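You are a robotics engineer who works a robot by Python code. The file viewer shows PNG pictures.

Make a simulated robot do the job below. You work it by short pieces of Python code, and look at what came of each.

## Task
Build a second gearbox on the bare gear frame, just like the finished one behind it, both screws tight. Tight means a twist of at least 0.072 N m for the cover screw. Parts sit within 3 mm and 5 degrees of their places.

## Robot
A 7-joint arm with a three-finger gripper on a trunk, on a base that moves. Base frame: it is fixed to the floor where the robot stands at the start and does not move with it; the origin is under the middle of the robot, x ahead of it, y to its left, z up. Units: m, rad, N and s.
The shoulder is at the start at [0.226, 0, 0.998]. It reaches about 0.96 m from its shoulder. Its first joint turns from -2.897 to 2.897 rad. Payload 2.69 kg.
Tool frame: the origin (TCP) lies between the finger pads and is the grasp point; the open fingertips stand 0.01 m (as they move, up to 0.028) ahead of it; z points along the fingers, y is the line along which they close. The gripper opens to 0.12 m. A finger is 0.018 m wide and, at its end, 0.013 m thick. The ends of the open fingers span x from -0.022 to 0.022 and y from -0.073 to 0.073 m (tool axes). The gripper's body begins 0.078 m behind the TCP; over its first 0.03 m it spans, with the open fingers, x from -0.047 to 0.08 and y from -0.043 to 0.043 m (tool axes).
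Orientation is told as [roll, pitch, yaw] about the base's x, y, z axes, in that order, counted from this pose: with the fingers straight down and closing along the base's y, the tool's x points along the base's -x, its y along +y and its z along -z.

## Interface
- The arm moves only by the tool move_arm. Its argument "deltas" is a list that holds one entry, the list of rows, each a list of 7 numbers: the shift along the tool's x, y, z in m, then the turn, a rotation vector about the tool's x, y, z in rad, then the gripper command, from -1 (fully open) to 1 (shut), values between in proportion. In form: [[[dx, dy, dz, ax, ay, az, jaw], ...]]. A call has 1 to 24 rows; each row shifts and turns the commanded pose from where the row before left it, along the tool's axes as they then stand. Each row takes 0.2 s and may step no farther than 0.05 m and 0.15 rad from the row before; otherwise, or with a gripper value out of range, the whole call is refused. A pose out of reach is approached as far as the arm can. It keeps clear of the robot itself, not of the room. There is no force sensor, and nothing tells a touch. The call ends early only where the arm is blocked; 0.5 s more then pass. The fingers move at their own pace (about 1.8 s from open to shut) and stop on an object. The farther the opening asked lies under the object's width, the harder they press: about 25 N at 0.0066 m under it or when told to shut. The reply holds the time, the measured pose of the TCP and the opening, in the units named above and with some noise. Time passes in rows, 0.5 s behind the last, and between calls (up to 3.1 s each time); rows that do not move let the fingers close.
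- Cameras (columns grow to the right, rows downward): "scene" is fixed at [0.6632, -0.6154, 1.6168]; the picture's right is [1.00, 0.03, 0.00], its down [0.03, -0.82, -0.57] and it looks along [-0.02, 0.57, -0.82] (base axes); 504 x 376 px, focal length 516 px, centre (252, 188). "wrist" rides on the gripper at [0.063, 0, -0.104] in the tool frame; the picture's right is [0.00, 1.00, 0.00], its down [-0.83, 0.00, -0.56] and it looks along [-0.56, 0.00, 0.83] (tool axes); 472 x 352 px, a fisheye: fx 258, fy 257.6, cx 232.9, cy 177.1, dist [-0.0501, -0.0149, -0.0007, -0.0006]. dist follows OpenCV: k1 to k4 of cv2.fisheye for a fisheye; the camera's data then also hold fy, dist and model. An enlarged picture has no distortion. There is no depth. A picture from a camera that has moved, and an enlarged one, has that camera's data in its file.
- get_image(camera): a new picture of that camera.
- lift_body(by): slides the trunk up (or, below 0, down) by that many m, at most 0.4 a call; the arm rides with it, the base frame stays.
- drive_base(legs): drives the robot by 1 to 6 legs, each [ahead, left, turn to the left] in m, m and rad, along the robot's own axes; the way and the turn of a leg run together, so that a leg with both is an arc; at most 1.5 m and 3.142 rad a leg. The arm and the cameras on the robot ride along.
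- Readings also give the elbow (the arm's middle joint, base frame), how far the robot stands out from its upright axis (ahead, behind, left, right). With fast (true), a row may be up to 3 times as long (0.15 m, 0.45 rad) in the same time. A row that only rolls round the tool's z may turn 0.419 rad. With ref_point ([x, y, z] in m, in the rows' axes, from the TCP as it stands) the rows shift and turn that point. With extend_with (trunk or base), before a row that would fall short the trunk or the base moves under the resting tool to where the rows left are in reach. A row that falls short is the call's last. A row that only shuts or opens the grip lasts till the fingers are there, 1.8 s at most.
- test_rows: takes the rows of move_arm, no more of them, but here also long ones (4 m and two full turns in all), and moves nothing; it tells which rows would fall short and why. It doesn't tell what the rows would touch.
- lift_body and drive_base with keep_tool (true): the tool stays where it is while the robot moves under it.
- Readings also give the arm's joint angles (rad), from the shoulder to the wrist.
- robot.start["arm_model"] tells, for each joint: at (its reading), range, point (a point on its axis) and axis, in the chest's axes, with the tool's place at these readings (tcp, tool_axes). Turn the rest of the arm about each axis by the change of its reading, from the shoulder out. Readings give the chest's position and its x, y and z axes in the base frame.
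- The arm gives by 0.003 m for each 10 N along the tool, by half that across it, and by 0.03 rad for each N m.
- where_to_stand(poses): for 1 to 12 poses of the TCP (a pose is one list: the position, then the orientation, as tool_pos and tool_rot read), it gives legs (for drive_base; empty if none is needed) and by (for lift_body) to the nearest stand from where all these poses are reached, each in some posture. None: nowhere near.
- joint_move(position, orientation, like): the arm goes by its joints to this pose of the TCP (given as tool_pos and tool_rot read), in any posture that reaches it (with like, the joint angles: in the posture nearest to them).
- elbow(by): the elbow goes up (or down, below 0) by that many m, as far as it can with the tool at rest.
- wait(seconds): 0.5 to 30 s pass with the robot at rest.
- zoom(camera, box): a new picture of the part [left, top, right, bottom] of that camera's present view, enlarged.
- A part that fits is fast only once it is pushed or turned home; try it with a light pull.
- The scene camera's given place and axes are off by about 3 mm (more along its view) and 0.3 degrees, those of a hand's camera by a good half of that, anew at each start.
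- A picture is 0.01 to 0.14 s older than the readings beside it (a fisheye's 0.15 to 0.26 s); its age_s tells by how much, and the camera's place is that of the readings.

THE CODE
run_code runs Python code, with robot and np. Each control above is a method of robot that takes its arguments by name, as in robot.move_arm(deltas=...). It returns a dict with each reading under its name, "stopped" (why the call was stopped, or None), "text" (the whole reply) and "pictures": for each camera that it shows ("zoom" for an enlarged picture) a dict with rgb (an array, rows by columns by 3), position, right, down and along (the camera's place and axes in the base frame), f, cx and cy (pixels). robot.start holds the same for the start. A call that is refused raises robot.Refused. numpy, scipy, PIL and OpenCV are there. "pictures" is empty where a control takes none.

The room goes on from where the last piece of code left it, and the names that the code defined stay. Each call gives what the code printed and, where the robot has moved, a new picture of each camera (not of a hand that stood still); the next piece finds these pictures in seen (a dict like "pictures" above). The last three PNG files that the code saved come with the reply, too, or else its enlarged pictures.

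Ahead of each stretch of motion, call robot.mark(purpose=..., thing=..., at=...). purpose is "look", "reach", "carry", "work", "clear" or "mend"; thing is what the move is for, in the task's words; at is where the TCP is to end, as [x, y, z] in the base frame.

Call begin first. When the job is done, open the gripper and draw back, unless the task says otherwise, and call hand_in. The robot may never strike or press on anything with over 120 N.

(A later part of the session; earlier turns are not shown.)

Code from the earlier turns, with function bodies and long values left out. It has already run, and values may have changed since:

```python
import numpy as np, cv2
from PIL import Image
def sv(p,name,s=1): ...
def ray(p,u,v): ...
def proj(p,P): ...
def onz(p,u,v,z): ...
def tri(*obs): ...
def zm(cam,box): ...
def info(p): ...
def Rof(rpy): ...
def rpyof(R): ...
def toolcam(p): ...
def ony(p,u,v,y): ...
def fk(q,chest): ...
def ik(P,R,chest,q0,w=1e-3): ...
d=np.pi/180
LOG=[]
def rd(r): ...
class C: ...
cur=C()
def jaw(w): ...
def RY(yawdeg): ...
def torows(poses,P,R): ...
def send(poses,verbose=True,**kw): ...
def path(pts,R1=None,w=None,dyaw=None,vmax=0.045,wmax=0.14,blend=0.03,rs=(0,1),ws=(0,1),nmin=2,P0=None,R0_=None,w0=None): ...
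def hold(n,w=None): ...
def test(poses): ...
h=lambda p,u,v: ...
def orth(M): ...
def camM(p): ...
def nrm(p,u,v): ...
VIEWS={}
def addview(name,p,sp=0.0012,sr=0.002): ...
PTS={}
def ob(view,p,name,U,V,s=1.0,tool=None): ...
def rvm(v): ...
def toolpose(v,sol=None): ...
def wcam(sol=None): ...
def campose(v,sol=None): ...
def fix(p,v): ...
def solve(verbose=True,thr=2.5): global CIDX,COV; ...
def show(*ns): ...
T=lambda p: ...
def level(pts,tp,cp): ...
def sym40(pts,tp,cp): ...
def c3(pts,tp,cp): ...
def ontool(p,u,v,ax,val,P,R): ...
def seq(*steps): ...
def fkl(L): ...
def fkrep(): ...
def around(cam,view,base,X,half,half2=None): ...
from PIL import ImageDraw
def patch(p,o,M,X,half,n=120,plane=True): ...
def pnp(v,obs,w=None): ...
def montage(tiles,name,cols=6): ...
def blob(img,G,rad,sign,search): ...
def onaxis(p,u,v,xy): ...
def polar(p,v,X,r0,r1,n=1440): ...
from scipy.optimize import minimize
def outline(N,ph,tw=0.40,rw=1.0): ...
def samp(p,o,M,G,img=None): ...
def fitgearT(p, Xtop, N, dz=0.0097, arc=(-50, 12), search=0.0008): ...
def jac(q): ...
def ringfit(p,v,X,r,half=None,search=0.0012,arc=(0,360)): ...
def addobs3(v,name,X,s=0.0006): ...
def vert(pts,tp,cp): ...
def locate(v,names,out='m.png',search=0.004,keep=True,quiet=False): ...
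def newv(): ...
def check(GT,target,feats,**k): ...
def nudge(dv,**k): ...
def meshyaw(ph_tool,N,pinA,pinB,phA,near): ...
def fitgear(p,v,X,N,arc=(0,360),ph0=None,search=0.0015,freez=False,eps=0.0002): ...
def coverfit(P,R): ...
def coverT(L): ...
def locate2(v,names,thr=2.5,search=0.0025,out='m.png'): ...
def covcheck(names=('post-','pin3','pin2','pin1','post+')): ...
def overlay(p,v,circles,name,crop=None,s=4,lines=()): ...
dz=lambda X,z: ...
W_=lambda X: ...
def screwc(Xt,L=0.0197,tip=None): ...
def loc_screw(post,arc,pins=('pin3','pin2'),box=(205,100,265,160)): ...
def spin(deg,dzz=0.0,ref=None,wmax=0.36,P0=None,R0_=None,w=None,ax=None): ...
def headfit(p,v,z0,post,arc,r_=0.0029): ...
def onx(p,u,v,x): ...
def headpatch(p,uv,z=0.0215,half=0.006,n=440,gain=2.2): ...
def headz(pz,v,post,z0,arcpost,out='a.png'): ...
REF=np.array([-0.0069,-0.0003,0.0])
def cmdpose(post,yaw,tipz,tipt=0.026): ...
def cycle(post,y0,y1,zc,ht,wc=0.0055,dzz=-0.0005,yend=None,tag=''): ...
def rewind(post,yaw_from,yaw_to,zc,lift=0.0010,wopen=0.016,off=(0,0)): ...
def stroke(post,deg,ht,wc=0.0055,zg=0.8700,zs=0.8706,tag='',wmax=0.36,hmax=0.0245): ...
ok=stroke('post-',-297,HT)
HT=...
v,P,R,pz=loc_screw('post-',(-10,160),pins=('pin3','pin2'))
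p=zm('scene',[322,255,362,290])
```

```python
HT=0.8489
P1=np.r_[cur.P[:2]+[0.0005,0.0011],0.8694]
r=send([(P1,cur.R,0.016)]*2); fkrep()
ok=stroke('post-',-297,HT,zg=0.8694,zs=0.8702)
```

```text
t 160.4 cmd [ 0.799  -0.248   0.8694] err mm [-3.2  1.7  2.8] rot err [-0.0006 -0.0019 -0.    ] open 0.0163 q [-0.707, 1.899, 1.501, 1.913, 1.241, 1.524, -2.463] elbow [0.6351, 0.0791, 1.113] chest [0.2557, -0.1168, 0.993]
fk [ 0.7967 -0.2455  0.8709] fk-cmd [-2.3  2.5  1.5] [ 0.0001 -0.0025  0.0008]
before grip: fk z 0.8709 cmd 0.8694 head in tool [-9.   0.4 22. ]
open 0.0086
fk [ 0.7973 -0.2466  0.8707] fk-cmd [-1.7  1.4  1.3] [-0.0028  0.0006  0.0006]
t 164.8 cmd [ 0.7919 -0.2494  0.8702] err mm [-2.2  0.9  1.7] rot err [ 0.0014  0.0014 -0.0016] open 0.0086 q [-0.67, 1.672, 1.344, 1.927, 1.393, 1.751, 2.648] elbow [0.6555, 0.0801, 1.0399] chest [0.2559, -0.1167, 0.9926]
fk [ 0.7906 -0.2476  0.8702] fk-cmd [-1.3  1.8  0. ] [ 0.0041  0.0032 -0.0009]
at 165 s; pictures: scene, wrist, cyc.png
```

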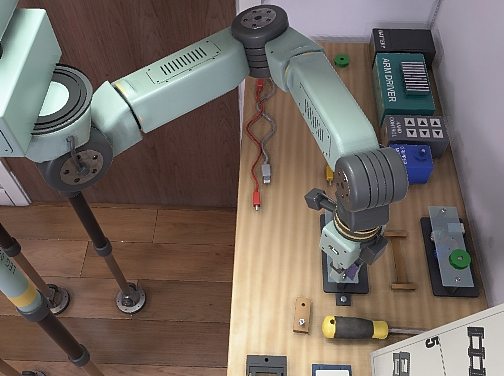

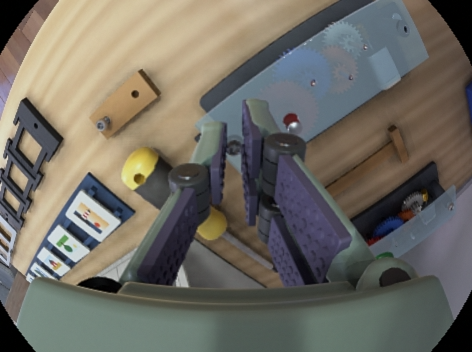

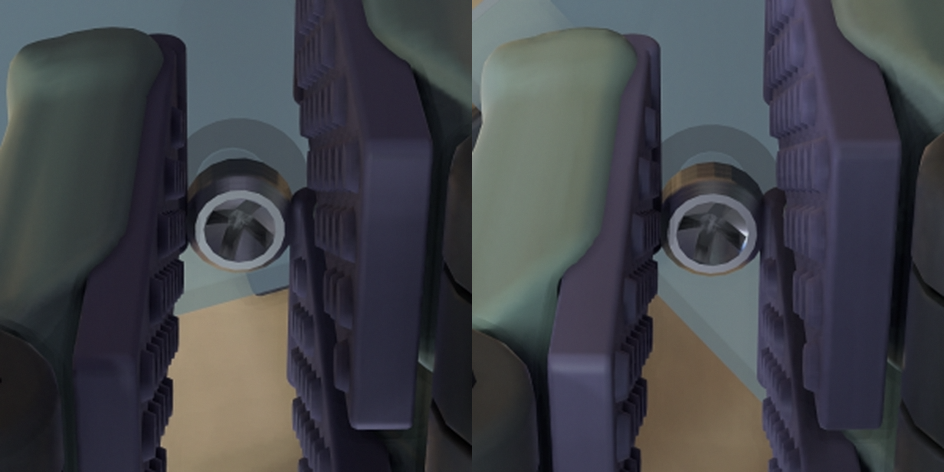

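```python
HT=0.8483
robot.mark(purpose='work',thing='cover screw 1',at=[0.7943,-0.2542,0.871])
r=send(rewind('post-',-45,252,0.8698,lift=0.0025,off=(0.0005,0.0011)),fast=True); fkrep()
v,P,R,pz=loc_screw('post-',(-10,160),pins=('pin3','pin2'))
print('head in tool',R.T@(np.r_[PTS['post-'][:2],HT]-P))
z=headz(pz,v,'post-',HT,(-10,160))
p=zm('scene',[322,255,362,290]); sv(p,'b.png',1.8)
```

```text
t 169.0 cmd [ 0.799  -0.248   0.8698] err mm [-1.4  0.5  2.8] rot err [ 0.0016 -0.0016 -0.003 ] open 0.0161 q [-0.702, 1.887, 1.487, 1.906, 1.248, 1.545, -2.463] elbow [0.6377, 0.0767, 1.1051] chest [0.2547, -0.1186, 0.9935]
fk [ 0.7965 -0.2479  0.8744] fk-cmd [-2.4  0.1  4.6] [ 0.0023 -0.0021 -0.0022]
v61 [0.5 0.5 0.6] [ 0.7955 -0.2483  0.8736] [ 0.0021  0.0017 -1.8826] minus cmd [-3.49 -0.24  3.82]
head in tool [-0.006   0.0007  0.0253]
post ring shift [-0.09 -0.06  0.  ] 0.93 head top z 0.84835 lateral 0.02 0.99
at 169 s; pictures: scene, wrist, m.png, a.png, b.png
```

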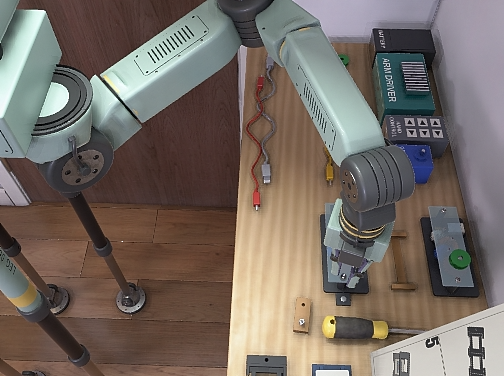

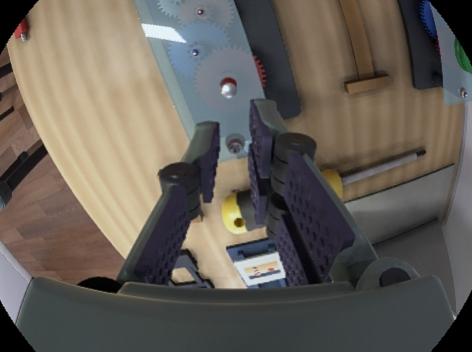

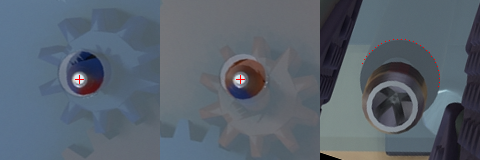

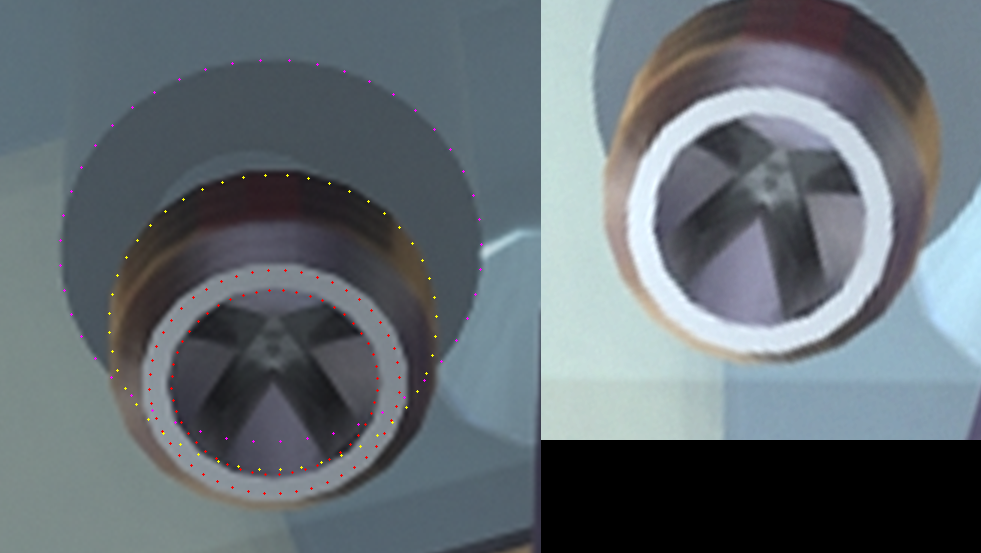

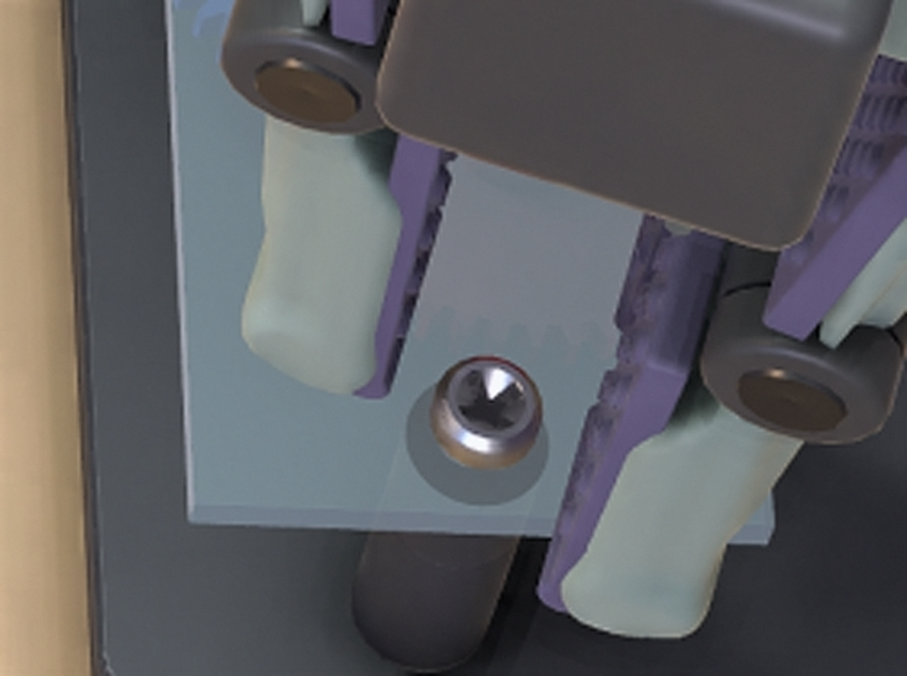

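```python
def crosspatch(tag=None,zt=None):
    """head seen square-on in the tool's frame"""
    p=zm('wrist',[218,135,250,167]); pT=fix(p,'T'); 
    return p
P1=np.r_[cur.P[:2],0.8692]
r=send([(P1,cur.R,0.016),(P1,cur.R,0.0055),(P1,cur.R,0.0055)]); fkrep()
a=zm('wrist',[218,135,250,167])
assert 0.007<r['opening']<0.0098
s=spin(-140,0.0008,wmax=0.3); r=send(s+[s[-1]]*2,fast=True); fkrep()
b=zm('wrist',[218,135,250,167])
def pair(a,b,name='cyc.png'):
    W=Image.new('RGB',(a['rgb'].shape[1]*2,a['rgb'].shape[0])); W.paste(Image.fromarray(a['rgb']),(0,0)); W.paste(Image.fromarray(b['rgb']),(a['rgb'].shape[1],0)); W.save(name)
pair(a,b)
p=zm('scene',[322,255,362,290]); sv(p,'b.png',1.8)
```

```text
t 170.1 cmd [ 0.799  -0.248   0.8692] err mm [-2.   1.   3.1] rot err [-0.0003 -0.0073 -0.0011] open 0.0091 q [-0.703, 1.885, 1.487, 1.911, 1.251, 1.539, -2.466] elbow [0.6377, 0.0767, 1.1051] chest [0.2548, -0.1186, 0.9935]
fk [ 0.796  -0.249   0.8732] fk-cmd [-2.9 -1.   4. ] [-0.0021 -0.0046 -0.0029]
t 172.6 cmd [ 0.7988 -0.261   0.87  ] err mm [-2.1  2.9  2.1] rot err [ 0.0043 -0.0026 -0.0018] open 0.0088 q [-0.644, 1.71, 1.372, 1.895, 1.377, 1.717, -0.086] elbow [0.6615, 0.0701, 1.0493] chest [0.2559, -0.1181, 0.993]
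fk [ 0.7974 -0.2591  0.8719] fk-cmd [-1.4  1.9  1.9] [ 0.0051 -0.0013 -0.0011]
at 173 s; pictures: scene, wrist, cyc.png, b.png
```

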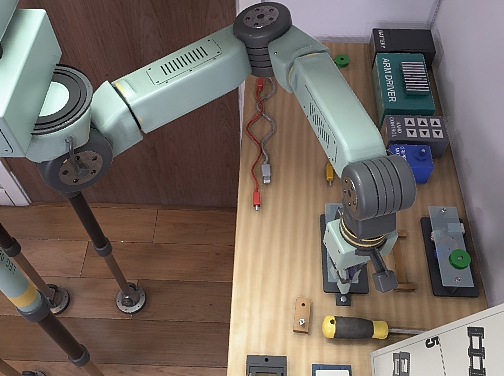

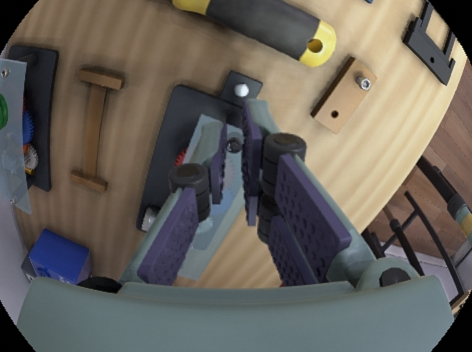

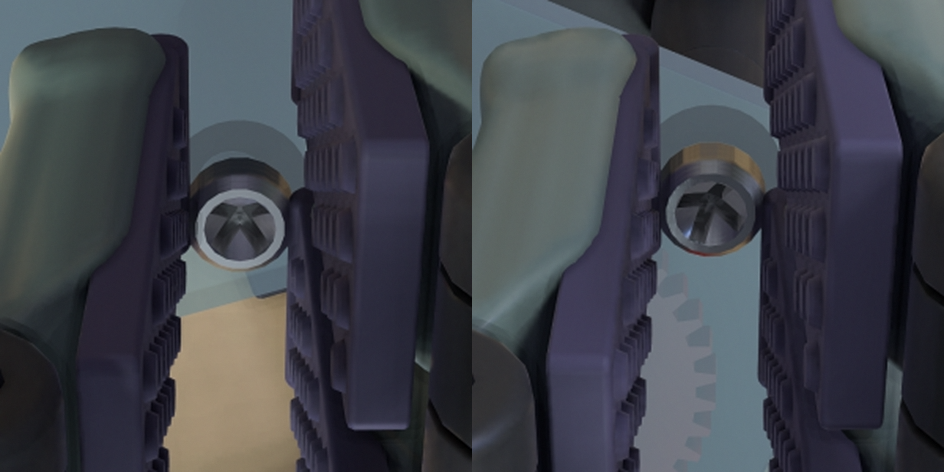

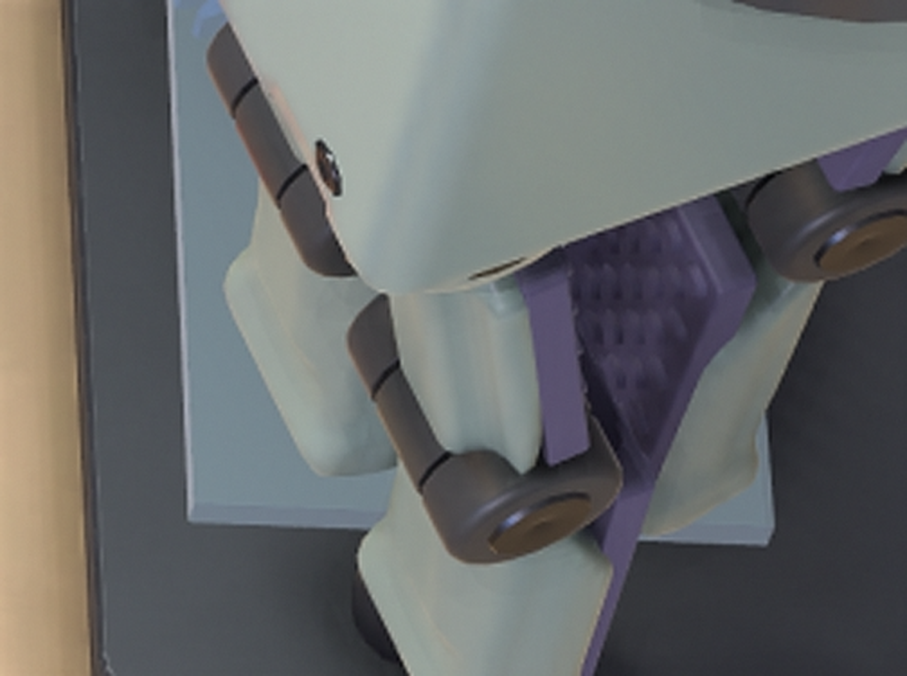

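```python
def headview(post,ht,name='a.png',box=(218,130,250,162),arc=None,L=None,p=None):
    """rectified view of the head in base axes; orientation from the joint readings; height from the post's ring"""
    L=L or LOG[-1]; Pf,Rf=fkl(L); p=p or zm('wrist',list(box)); pT=fix(p,'T'); oT,MT=campose('T')
    return p,pT,Pf,Rf,oT,MT
```

```text
at 173 s; pictures: none, as the robot has not moved
```

```python
def headmeas(post,ht,name='a.png',box=(216,128,252,164),span=45,tile=False):
    base=robot.get_image(camera='wrist')['pictures']['wrist']; v=newv(); addview(v,base); pz=zm('wrist',list(box))
    Pf,Rf=fkl(LOG[-1]); VIEWS[v]['R']=Rf; VIEWS[v]['P']=Pf.copy()
    yaw=np.degrees(rpyof(Rf)[2]); arc=(yaw+180-span,yaw+180+span)
    # head first, to pull the view into place
    hc,sh,t=ringfit(pz,v,np.r_[PTS[post][:2],ht],0.0034,search=0.003)
    VIEWS[v]['P']=VIEWS[v]['P']-np.r_[hc[:2]-PTS[post][:2],0]
    c,sc,t=ringfit(pz,v,PTS[post],0.006,arc=arc,search=0.0006)
    hc,sh,t2=ringfit(pz,v,np.r_[PTS[post][:2],ht],0.0034,search=0.0006)
    uv=proj(fix(pz,v),hc); z,lat=onaxis(fix(pz,v),*uv,c[:2])
    o,M=campose(v); n=480; half=0.005; im,G=patch(pz,o,M,hc,half,n); im=im.astype(float); g=190/np.percentile(im[140:340,140:340],98)
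    t=Image.fromarray(np.clip(im*g,0,255).astype(np.uint8)); D=ImageDraw.Draw(t); k=n/2/half
    for a in range(0,360,10):
        ca,sa=np.cos(a*d),np.sin(a*d); r0=0.0029; r1=0.0036 if a%30 else 0.0041
        D.line([n/2+ca*r0*k,n/2-sa*r0*k,n/2+ca*r1*k,n/2-sa*r1*k],fill='red')
        if a%30==0: D.text((n/2+ca*0.0045*k-8,n/2-sa*0.0045*k-5),str(a),fill='yellow')
    a,col=polar(pz,v,hc,0.00235,0.00265,720); col=col.mean(1); gr=np.abs(np.roll(col,-2)-np.roll(col,2)); gr=np.minimum(gr,np.percentile(gr,93))
    best=max((sum(gr[(i+180*q+s*hw)%720] for q in range(4) for s in(-1,1)),i/2,hw/2) for i in range(180) for hw in range(24,40))
    P,R=toolpose(v); print('yaw',round(yaw,1),'head z',round(z,5),'lat',round(lat*1e3,2),'scores',round(sc,2),round(sh,2),'cross',best[1],'halfw',best[2],'head in tool',(R.T@(hc-P)*1e3).round(1))
    if name: t.save(name)
    return z,best[1],t
z,ang,t=headmeas('post-',0.8482)
```

```text
yaw 111.9 head z 0.84938 lat 0.11 scores 0.93 0.73 cross 63.5 halfw 19.0 head in tool [-5.4  0.  23.8]
at 173 s; pictures: a.png
```

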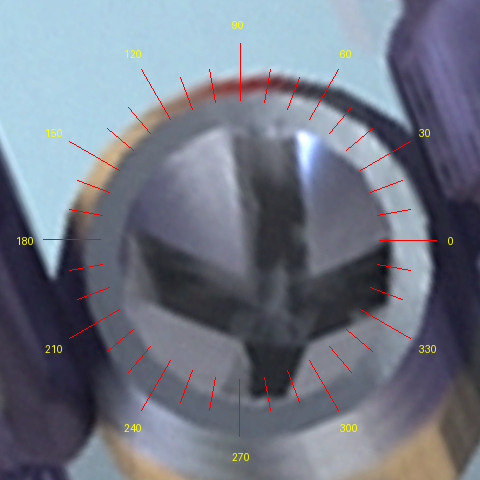

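```python
def rimfit(p,v,X,search=0.003):
    o,M=campose(v); X=np.array(X,float); img=cv2.GaussianBlur(p['rgb'].astype(np.float32),(0,0),1.0)
    a=np.radians(np.arange(0,360,4)); E=np.c_[np.cos(a),np.sin(a),0*a]
    def score(x):
        c=X+[x[0],x[1],0]; S=lambda r:samp(p,o,M,c+E*r,img)
        i0,i1,o0,o1=S(0.00262),S(0.00292),S(0.00325),S(0.00355); nr=lambda q:np.linalg.norm(q,axis=1)
        return -np.mean(np.tanh(nr(i0-i1)/12)+np.tanh(nr(o0-o1)/12)-1.5*np.tanh(nr(i1-o0)/12))
    g=np.arange(-search,search+1e-9,0.00012); b=min((score([i,j]),i,j) for i in g for j in g)
    s=minimize(lambda y:score(y*1e-4),np.array(b[1:])*1e4,method='Nelder-Mead',options=dict(initial_simplex=np.vstack([np.array(b[1:])*1e4,np.array(b[1:])*1e4+np.eye(2)*0.6])))
    return X+[*s.x*1e-4,0],-s.fun
def headmeas(post,ht,name='a.png',box=(216,128,252,164),span=45):
    base=robot.get_image(camera='wrist')['pictures']['wrist']; v=newv(); addview(v,base); pz=zm('wrist',list(box))
    Pf,Rf=fkl(LOG[-1]); VIEWS[v]['R']=Rf; VIEWS[v]['P']=Pf.copy()
    yaw=np.degrees(rpyof(Rf)[2]); arc=(yaw+180-span,yaw+180+span)
    hc,sh=rimfit(pz,v,np.r_[PTS[post][:2],ht])
    VIEWS[v]['P']=VIEWS[v]['P']-np.r_[hc[:2]-PTS[post][:2],0]
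    c,sc,t=ringfit(pz,v,PTS[post],0.006,arc=arc,search=0.0009)
    hc,sh=rimfit(pz,v,np.r_[PTS[post][:2],ht],0.0003)
    uv=proj(fix(pz,v),hc); z,lat=onaxis(fix(pz,v),*uv,c[:2])
    o,M=campose(v); n=480; half=0.005; im,G=patch(pz,o,M,hc,half,n); im=im.astype(float); g=190/np.percentile(im[140:340,140:340],98)
    t=Image.fromarray(np.clip(im*g,0,255).astype(np.uint8)); D=ImageDraw.Draw(t); k=n/2/half
    for a in range(0,360,10):
        ca,sa=np.cos(a*d),np.sin(a*d); r0=0.0028; r1=0.0034 if a%30 else 0.0041
        D.line([n/2+ca*r0*k,n/2-sa*r0*k,n/2+ca*r1*k,n/2-sa*r1*k],fill='red')
        if a%30==0: D.text((n/2+ca*0.0045*k-8,n/2-sa*0.0045*k-5),str(a),fill='yellow')
    a,col=polar(pz,v,hc,0.00225,0.00255,720); col=col.mean(1); gr=np.abs(np.roll(col,-2)-np.roll(col,2)); gr=np.minimum(gr,np.percentile(gr,93))
    best=max((sum(gr[(i+180*q+s*hw)%720] for q in range(4) for s in(-1,1)),i/2,hw/2) for i in range(180) for hw in range(24,40))
    P,R=toolpose(v); print('yaw',round(yaw,1),'head z',round(z,5),'lat',round(lat*1e3,2),'scores',round(sc,2),round(sh,2),'cross',best[1],'halfw',best[2],'head in tool',(R.T@(hc-P)*1e3).round(1))
    if name: t.save(name)
    return z,best[1],t
z,ang,t=headmeas('post-',0.8482)
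```

```text
yaw 111.9 head z 0.8481 lat 0.07 scores 0.94 0.66 cross 84.5 halfw 15.5 head in tool [-4.8 -0.  23.8]
at 173 s; pictures: a.png
```

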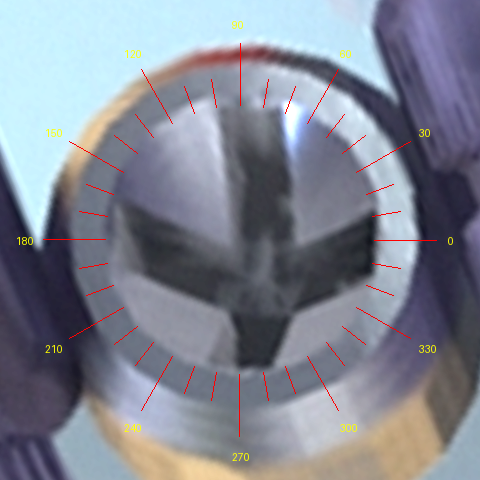

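```python
robot.mark(purpose='work',thing='cover screw 1',at=[0.7943,-0.2542,0.871])
s=spin(-15,0,wmax=0.14); dv=np.array([0.0005,-0.0018,0]); s=[(P+dv*(i+1)/len(s),R,w) for i,(P,R,w) in enumerate(s)]
r=send(s+[s[-1]]); fkrep()
z,ang,t1=headmeas('post-',0.8481,None)
r=send([(cur.P,cur.R,0.0)]); fkrep()
z,ang,t2=headmeas('post-',0.8481,None)
assert r['opening']>0.0066
s=spin(-45,0,wmax=0.14); r=send(s+[s[-1]]*2); fkrep()
z,ang,t3=headmeas('post-',0.8481,None)
W=Image.new('RGB',(1440,480)); [W.paste(t,(480*i,0)) for i,t in enumerate([t1,t2,t3])]; W.save('a.png')
sv(zm('wrist',[218,135,250,167]),'b.png')
```

```text
t 173.6 cmd [ 0.7976 -0.2632  0.87  ] err mm [-2.5  2.9  1.7] rot err [ 0.0104 -0.0028 -0.001 ] open 0.0088 q [-0.634, 1.698, 1.363, 1.895, 1.388, 1.733, 0.169] elbow [0.6637, 0.0685, 1.0453] chest [0.2556, -0.1178, 0.993]
fk [ 0.7964 -0.2611  0.8724] fk-cmd [-1.2  2.1  2.4] [ 0.0089 -0.0032 -0.0038]
yaw 96.8 head z 0.84827 lat 0.02 scores 0.93 0.74 cross 0.5 halfw 16.0 head in tool [-6.2 -0.1 24.3]
t 173.9 cmd [ 0.7976 -0.2632  0.87  ] err mm [-2.5  2.8  1.7] rot err [ 0.0122 -0.0005 -0.001 ] open 0.0088 q [-0.634, 1.698, 1.365, 1.895, 1.388, 1.733, 0.169] elbow [0.6637, 0.0685, 1.0453] chest [0.2557, -0.1179, 0.993]
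fk [ 0.7964 -0.2609  0.8716] fk-cmd [-1.2  2.3  1.6] [ 0.0105 -0.002  -0.0036]
yaw 96.8 head z 0.84814 lat 0.03 scores 0.94 0.87 cross 2.0 halfw 17.0 head in tool [-5.9 -0.1 23.6]
t 176.0 cmd [ 0.7926 -0.2615  0.87  ] err mm [-4.   1.3  3.7] rot err [-0.0006 -0.0008 -0.0006] open 0.0088 q [-0.648, 1.695, 1.363, 1.922, 1.384, 1.721, 0.937] elbow [0.6588, 0.0719, 1.0477] chest [0.2547, -0.1175, 0.9968]
fk [ 0.7889 -0.2602  0.8736] fk-cmd [-3.7  1.3  3.6] [ 0.0009 -0.0028  0.0007]
yaw 52.0 head z 0.84802 lat 0.0 scores 0.94 0.65 cross 85.0 halfw 18.0 head in tool [-9.5 -0.1 25.5]
at 176 s; pictures: scene, wrist, a.png, b.png
```

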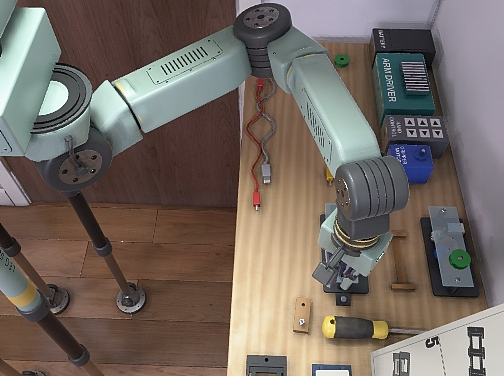

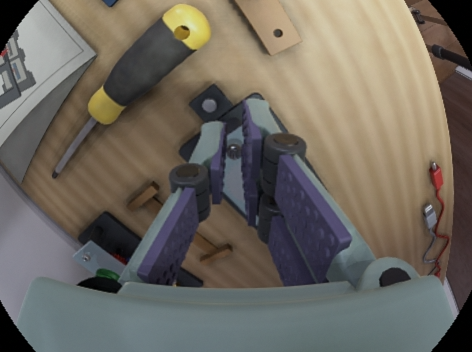

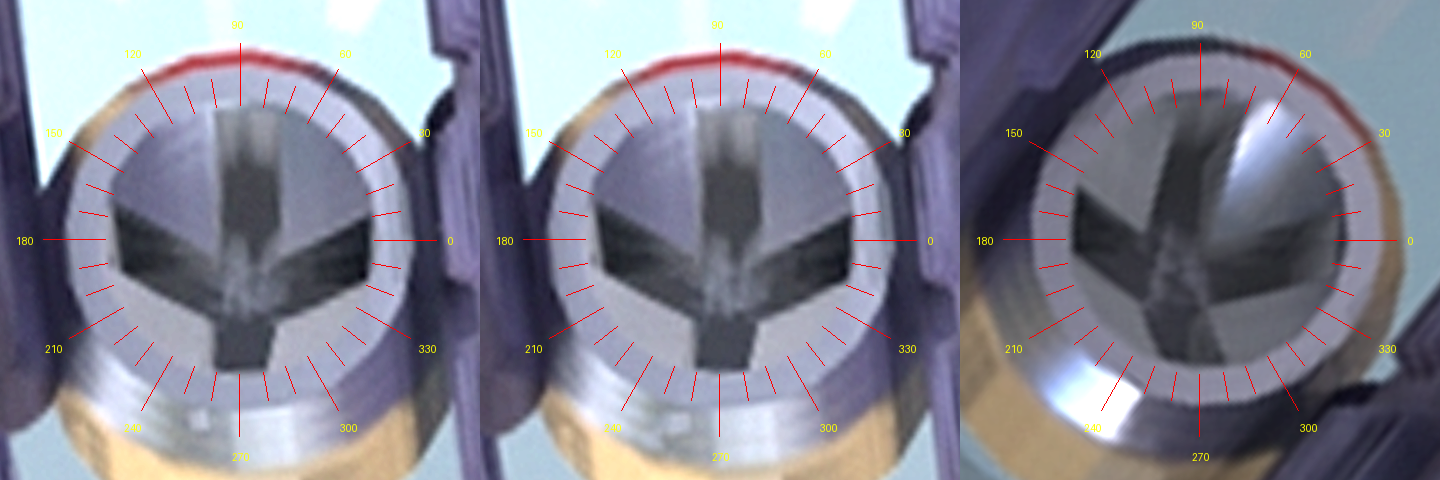

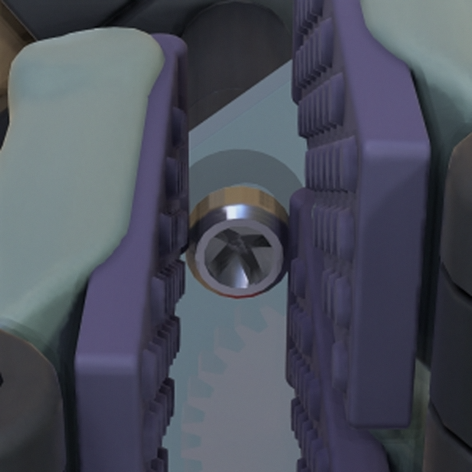

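```python
robot.mark(purpose='work',thing='cover screw 1',at=[0.790,-0.261,0.875])
a=zm('wrist',[218,135,250,167]); s0=zm('scene',[322,255,362,290])
r=send(seq(dict(pts=[np.r_[cur.P[:2]+[-0.0012,-0.0006],0.8800]],nmin=3),('hold',2))); fkrep()
b=zm('wrist',[218,135,250,167]); s1=zm('scene',[322,255,362,290])
pair(a,b,'a.png'); pair(s0,s1,'b.png')
```

```text
t 177.1 cmd [ 0.7914 -0.2621  0.88  ] err mm [-2.4 -0.2  2.3] rot err [-0.0006 -0.0008 -0.0006] open 0.0 q [-0.642, 1.707, 1.347, 1.911, 1.367, 1.731, 0.935] elbow [0.6607, 0.0675, 1.0539] chest [0.2545, -0.1175, 0.9968]
fk [ 0.7888 -0.2623  0.8836] fk-cmd [-2.6 -0.2  3.6] [-0.0019 -0.0024  0.0026]
at 177 s; pictures: scene, wrist, a.png, b.png
```

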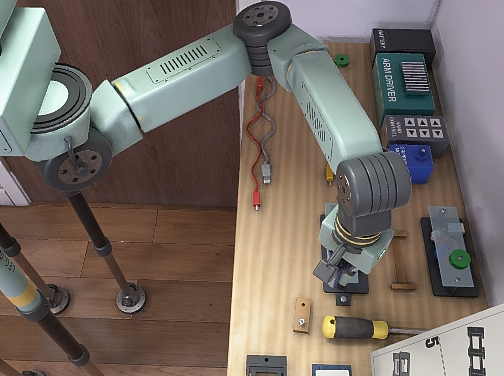

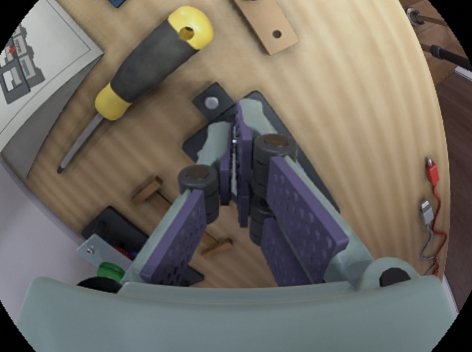

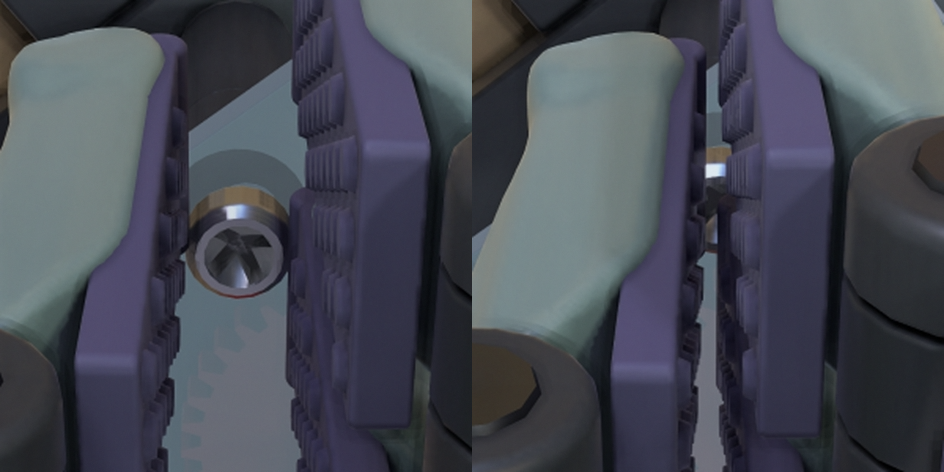

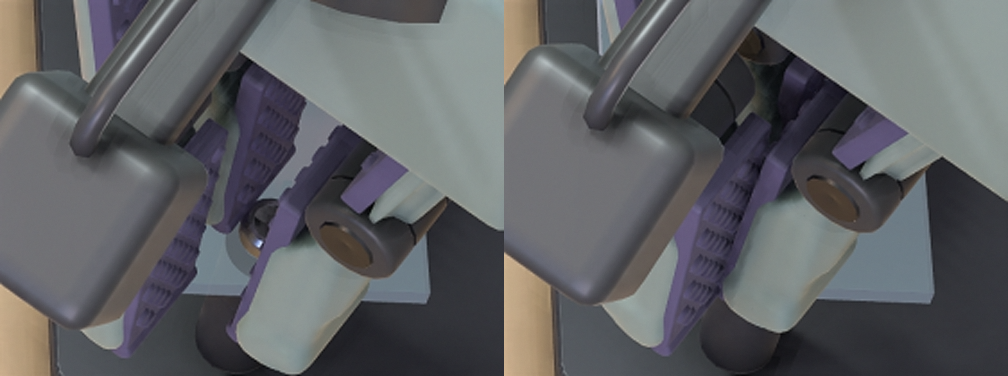

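```python
for k,v_ in PTS.items(): print(k,np.round(v_,4))
for i,L in enumerate(LOG):
    if 'cmdP' in L and abs(L['cmdP'][0]-0.728)<0.02 and L['cmdP'][1]<-0.27: print(i,L['t'],L['cmdP'].round(4),np.degrees(rpyof(L['cmdR'])).round(1),L['tool_pos'],L['opening'],fkl(L)[0].round(4))
p=zm('scene',[280,285,345,345]); sv(p,'a.png',1.6)
```

```text
blue0 [ 0.6807 -0.3255  0.8131]
m_shaft [0.7141 0.1287 0.8078]
m_worm [0.692  0.1243 0.8078]
orange0 [0.7185 0.1944 0.8131]
pin1 [ 0.7902 -0.1582  0.8454]
pin2 [ 0.8008 -0.1764  0.8453]
pin3 [ 0.791  -0.1973  0.8454]
pin4 [ 0.8016 -0.2199  0.8378]
post+ [ 0.7943 -0.122   0.8403]
post- [ 0.7943 -0.2542  0.8405]
red0 [ 0.7196 -0.2275  0.8279]
rivet- [ 0.7984 -0.2765  0.806 ]
s1 [ 0.7321 -0.29    0.8205]
s2 [ 0.7281 -0.3217  0.8206]
white0 [ 0.6593 -0.2082  0.8132]
tA1 [0.0219 0.023  0.0273]
tA2 [0.0039 0.023  0.0273]
tT1 [ 0.009  -0.023   0.0274]
tT2 [-0.0089 -0.023   0.0274]
bA20 [ 0.022   0.0117 -0.0203]
mh_shaft [ 0.017 -0.     0.029]
mh_worm [0.0396 0.0001 0.0289]
tA20 [0.022  0.01   0.0271]
tB20 [-0.004   0.0103  0.0271]
tT20 [ 0.0091 -0.0104  0.0271]
mh2_shaft [ 0.0184 -0.0001  0.0292]
mh2_worm [ 0.041  -0.      0.0292]
rivet+ [ 0.7982 -0.1     0.8065]
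gw [0.0006 0.0012 0.0206]
col1 [ 0.7903 -0.1582  0.8114]
col2 [ 0.8008 -0.1764  0.8164]
col3 [ 0.7911 -0.1973  0.8212]
col4 [ 0.8016 -0.2199  0.8263]
pulley0 [0.8324 0.3032 0.8091]
c+ [ 0.8983 -0.1347  0.8095]
c- [ 0.901  -0.2671  0.8098]
c1 [ 0.8951 -0.1709  0.8097]
c2 [ 0.906  -0.189   0.8097]
c3 [ 0.8966 -0.2101  0.8097]
c4 [ 0.9078 -0.2326  0.8096]
kFm [ 0.9249 -0.2755  0.8119]
kFp [ 0.9223 -0.1253  0.8116]
kNm [ 0.8772 -0.2765  0.8118]
kNp [ 0.874  -0.1266  0.8119]
49 85.4 [ 0.7343 -0.2911  0.8426] [ 0.  0. 83.] [0.7337, -0.2895, 0.8434] 0.0198 [ 0.733  -0.2883  0.842 ]
50 86.9 [ 0.735  -0.2918  0.8426] [ 0.  0. 83.] [0.7342, -0.2899, 0.8435] 0.0039 [ 0.734  -0.2877  0.8423]
at 177 s; pictures: a.png
```

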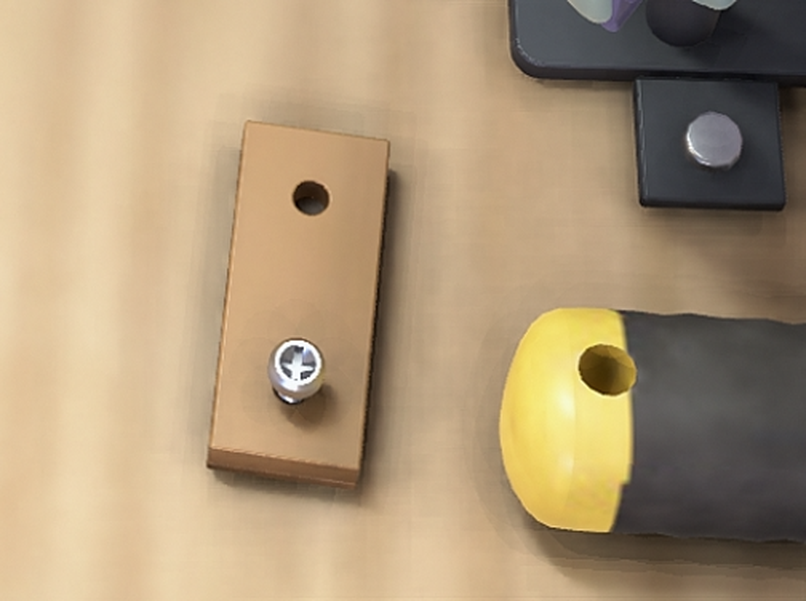

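```python
R83=RY(83); G2=np.r_[PTS['s2'][:2],0.8206+0.0222]-R83@REF
Cg=G2-np.array([-0.0015,0.0018,0.0008])
robot.mark(purpose='reach',thing='cover screw 2',at=G2.tolist())
s=seq(dict(pts=[[0.745,-0.312,0.885],Cg+[0,0,0.030],Cg+[0,0,0.011]],R1=R83,w=0.02,vmax=0.03,blend=0.02,rs=(0,0.7),ws=(0,0.5)),('hold',2))
test(s)
r=send(s); fkrep()
base=robot.get_image(camera='wrist')['pictures']['wrist']; v=newv(); addview(v,base); pz=zm('wrist',[210,112,256,158])
hc,sh=rimfit(pz,v,PTS['s2'],0.004); P,R=toolpose(v); print(v,'head',hc,sh,'in tool',R.T@(hc-P),'P',P)
overlay(pz,v,[(hc,0.0034,'red'),(hc,0.0028,'red'),(dz(hc,0.0039),0.00455,'yellow')],'a.png',s=2)
p=zm('scene',[280,285,345,345]); sv(p,'b.png',1.6)
```

```text
10 every row is in reach
t 179.2 cmd [ 0.7284 -0.3303  0.853 ] err mm [-3.3 -0.3  1.2] rot err [ 0.0022  0.0017 -0.0016] open 0.02 q [-0.513, 1.756, 1.428, 2.035, 1.339, 1.616, 0.157] elbow [0.6799, 0.0259, 1.068] chest [0.2546, -0.1175, 0.9968]
fk [ 0.725  -0.3302  0.856 ] fk-cmd [-3.5  0.1  3. ] [0.0025 0.0025 0.0001]
v67 head [ 0.7279 -0.3209  0.8206] 0.6617544674773889 in tool [-0.01   -0.0012  0.0352] P [ 0.7256 -0.3308  0.8558]
at 179 s; pictures: scene, wrist, a.png, b.png
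```

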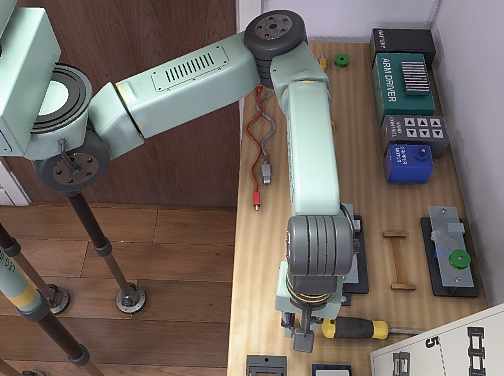

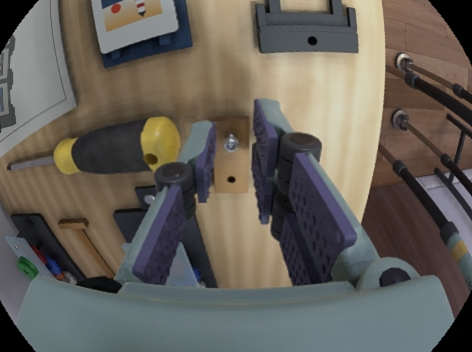

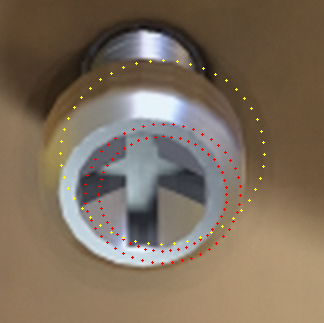

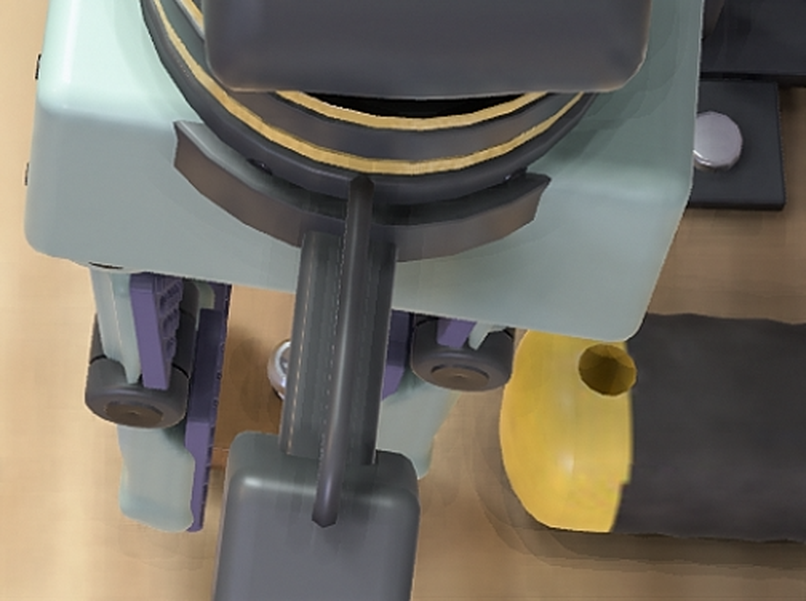

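```python
r=send(seq(dict(pts=[cur.P+[0.0017,0.0020,-0.0122]],nmin=3),('hold',2))); fkrep()
def headtool(zt,box=(216,128,252,164),name='a.png',s=1):
    pz=zm('wrist',list(box)); X0=np.array([-0.0065,0,zt]); hc,sh=rimfit(pz,'T',X0,0.0035)
    overlay(pz,'T',[(hc,0.0034,'red'),(hc,0.0028,'red'),(hc+[0,0,0.0039],0.00455,'yellow')],name,s=2); print('head in tool',(hc*1e3).round(2),round(sh,2)); return hc,pz
zt=fkl(LOG[-1])[0][2]-0.8206
hc,pz=headtool(zt)
p=zm('scene',[280,285,345,345]); sv(p,'b.png',1.6)
```

```text
t 180.3 cmd [ 0.7301 -0.3283  0.8408] err mm [-1.8  0.1  3.4] rot err [ 0.0002  0.002  -0.0016] open 0.02 q [-0.517, 1.742, 1.449, 2.039, 1.361, 1.602, 0.164] elbow [0.6806, 0.0276, 1.0614] chest [0.2546, -0.1175, 0.9968]
fk [ 0.7272 -0.3288  0.845 ] fk-cmd [-2.9 -0.5  4.2] [ 0.0012  0.0023 -0.0023]
head in tool [-8.32  0.1  24.42] 0.59
at 180 s; pictures: scene, wrist, a.png, b.png
```

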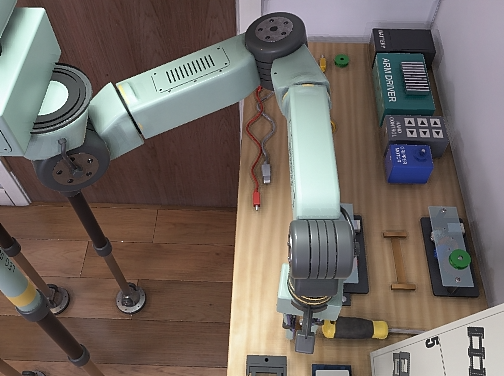

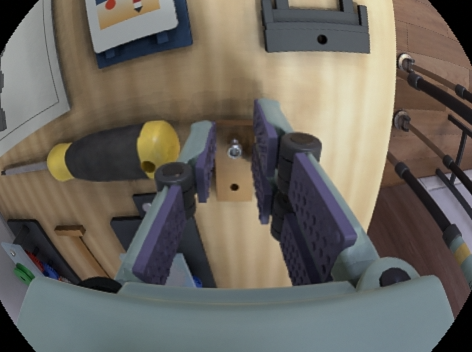

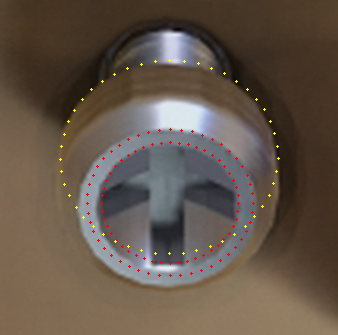

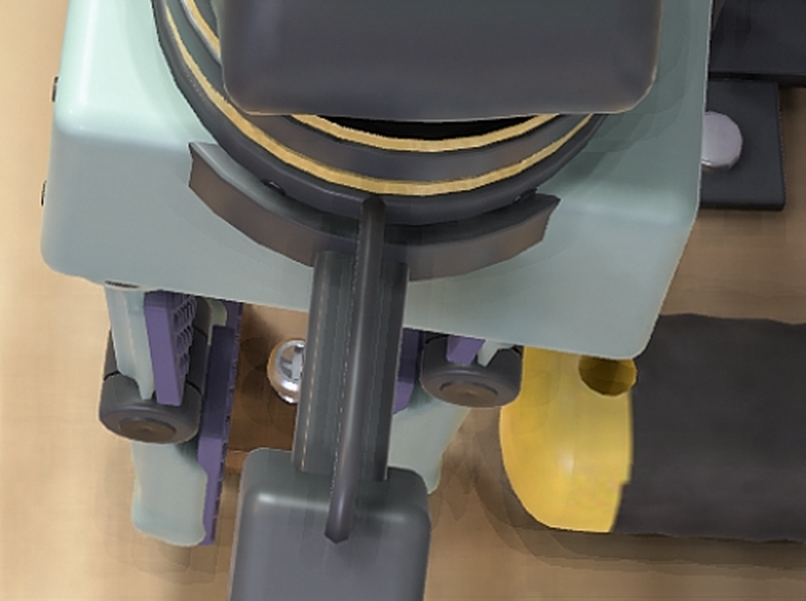

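```python
r=send(seq(dict(pts=[cur.P+[0.0002,0.0013,-0.0021]],nmin=2),('hold',1))); fkrep()
hc,pz=headtool(fkl(LOG[-1])[0][2]-0.8206-0.0004,name='b.png')
assert -0.0080<hc[0]<-0.0050
r=send([(cur.P,cur.R,0.0045)]); fkrep()
hc,pz=headtool(fkl(LOG[-1])[0][2]-0.8206-0.0004)
sv(zm('wrist',[203,112,263,172]),'c.png')
```

```text
t 181.0 cmd [ 0.7303 -0.327   0.8387] err mm [-2.4 -0.8  3.1] rot err [ 0.0022  0.0017 -0.0016] open 0.02 q [-0.518, 1.738, 1.454, 2.04, 1.367, 1.599, 0.164] elbow [0.68, 0.0331, 1.0606] chest [0.2546, -0.1176, 0.9968]
fk [ 0.7278 -0.3285  0.8423] fk-cmd [-2.5 -1.5  3.6] [ 0.0009  0.0021 -0.0012]
head in tool [-5.43  2.13 21.25] 0.62
t 182.1 cmd [ 0.7303 -0.327   0.8387] err mm [-2.4 -0.8  3. ] rot err [ 0.0022  0.0017 -0.0016] open 0.0093 q [-0.518, 1.738, 1.454, 2.04, 1.367, 1.599, 0.164] elbow [0.68, 0.0331, 1.0606] chest [0.2546, -0.1175, 0.9968]
fk [ 0.7278 -0.3284  0.8423] fk-cmd [-2.5 -1.4  3.6] [ 0.0009  0.0021 -0.0012]
head in tool [-6.95 -0.36 21.25] 0.67
at 182 s; pictures: scene, wrist, b.png, a.png, c.png
```

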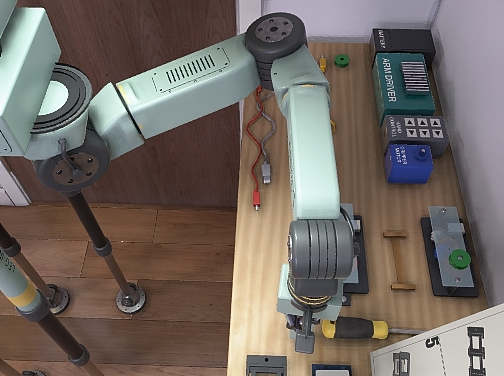

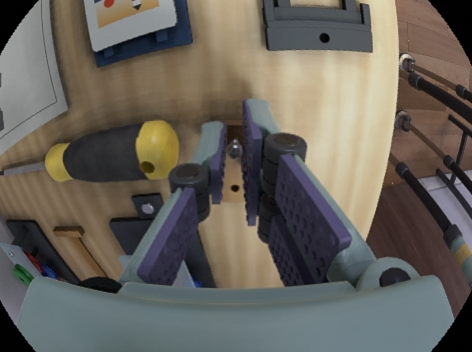

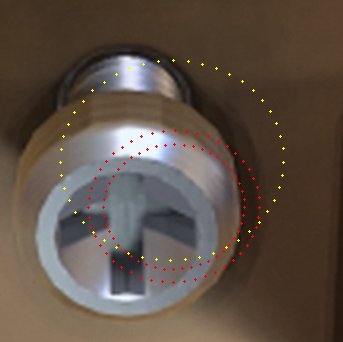

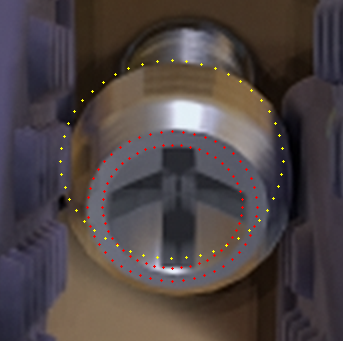

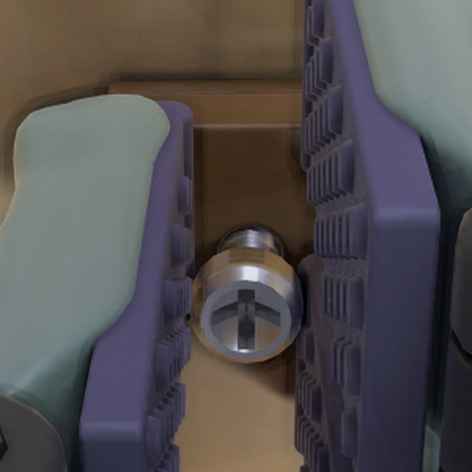

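```python
CO=np.array([-0.002,0.0008,0.003])
Y2=280
Ph,Rh=cmdpose('post+',Y2,0); Ph[2]=0.8886-CO[2]
robot.mark(purpose='carry',thing='cover screw 2',at=[0.7955,-0.115,0.874])
s=seq(dict(pts=[cur.P+[0,0,0.018]],vmax=0.009),dict(pts=[[0.738,-0.31,0.897],[0.785,-0.135,0.905],Ph+[0,0,0.010],Ph],dyaw=Y2-83,vmax=0.04,wmax=0.36,blend=0.025,rs=(0.03,0.9)),('hold',2))
test(s)
print(len(s))
```

```text
19 every row is in reach
19
at 182 s; pictures: scene, wrist
```

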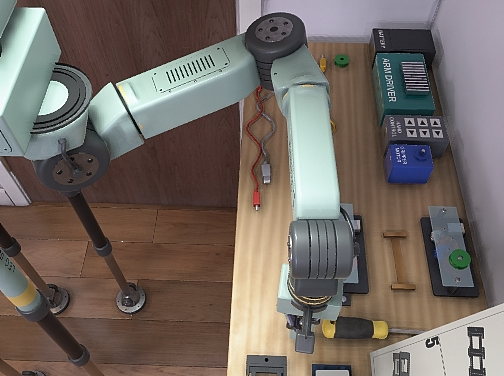

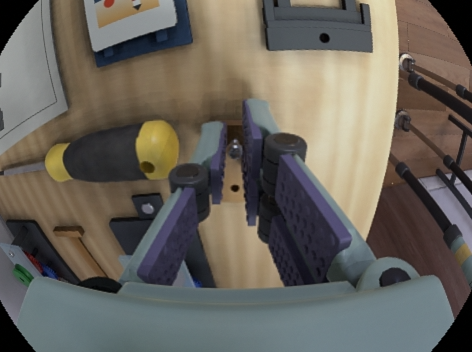

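```python
r=send(s,fast=True); fkrep()
pz=zm('wrist',[208,118,260,170]); sv(pz,'a.png',1.8)
ps=zm('scene',[315,195,365,245]); sv(ps,'b.png',1.8)
```

```text
t 186.0 cmd [ 0.7954 -0.116   0.8856] err mm [-3.7  1.   3.3] rot err [-0.0003  0.002  -0.0037] open 0.0093 q [-1.042, 1.906, 1.435, 1.974, 1.21, 1.559, -2.69] elbow [0.5539, 0.1581, 1.1167] chest [0.2554, -0.1176, 0.9917]
fk [ 0.7919 -0.1153  0.8875] fk-cmd [-3.5  0.7  1.9] [-0.0004  0.0001 -0.0038]
at 186 s; pictures: scene, wrist, a.png, b.png
```

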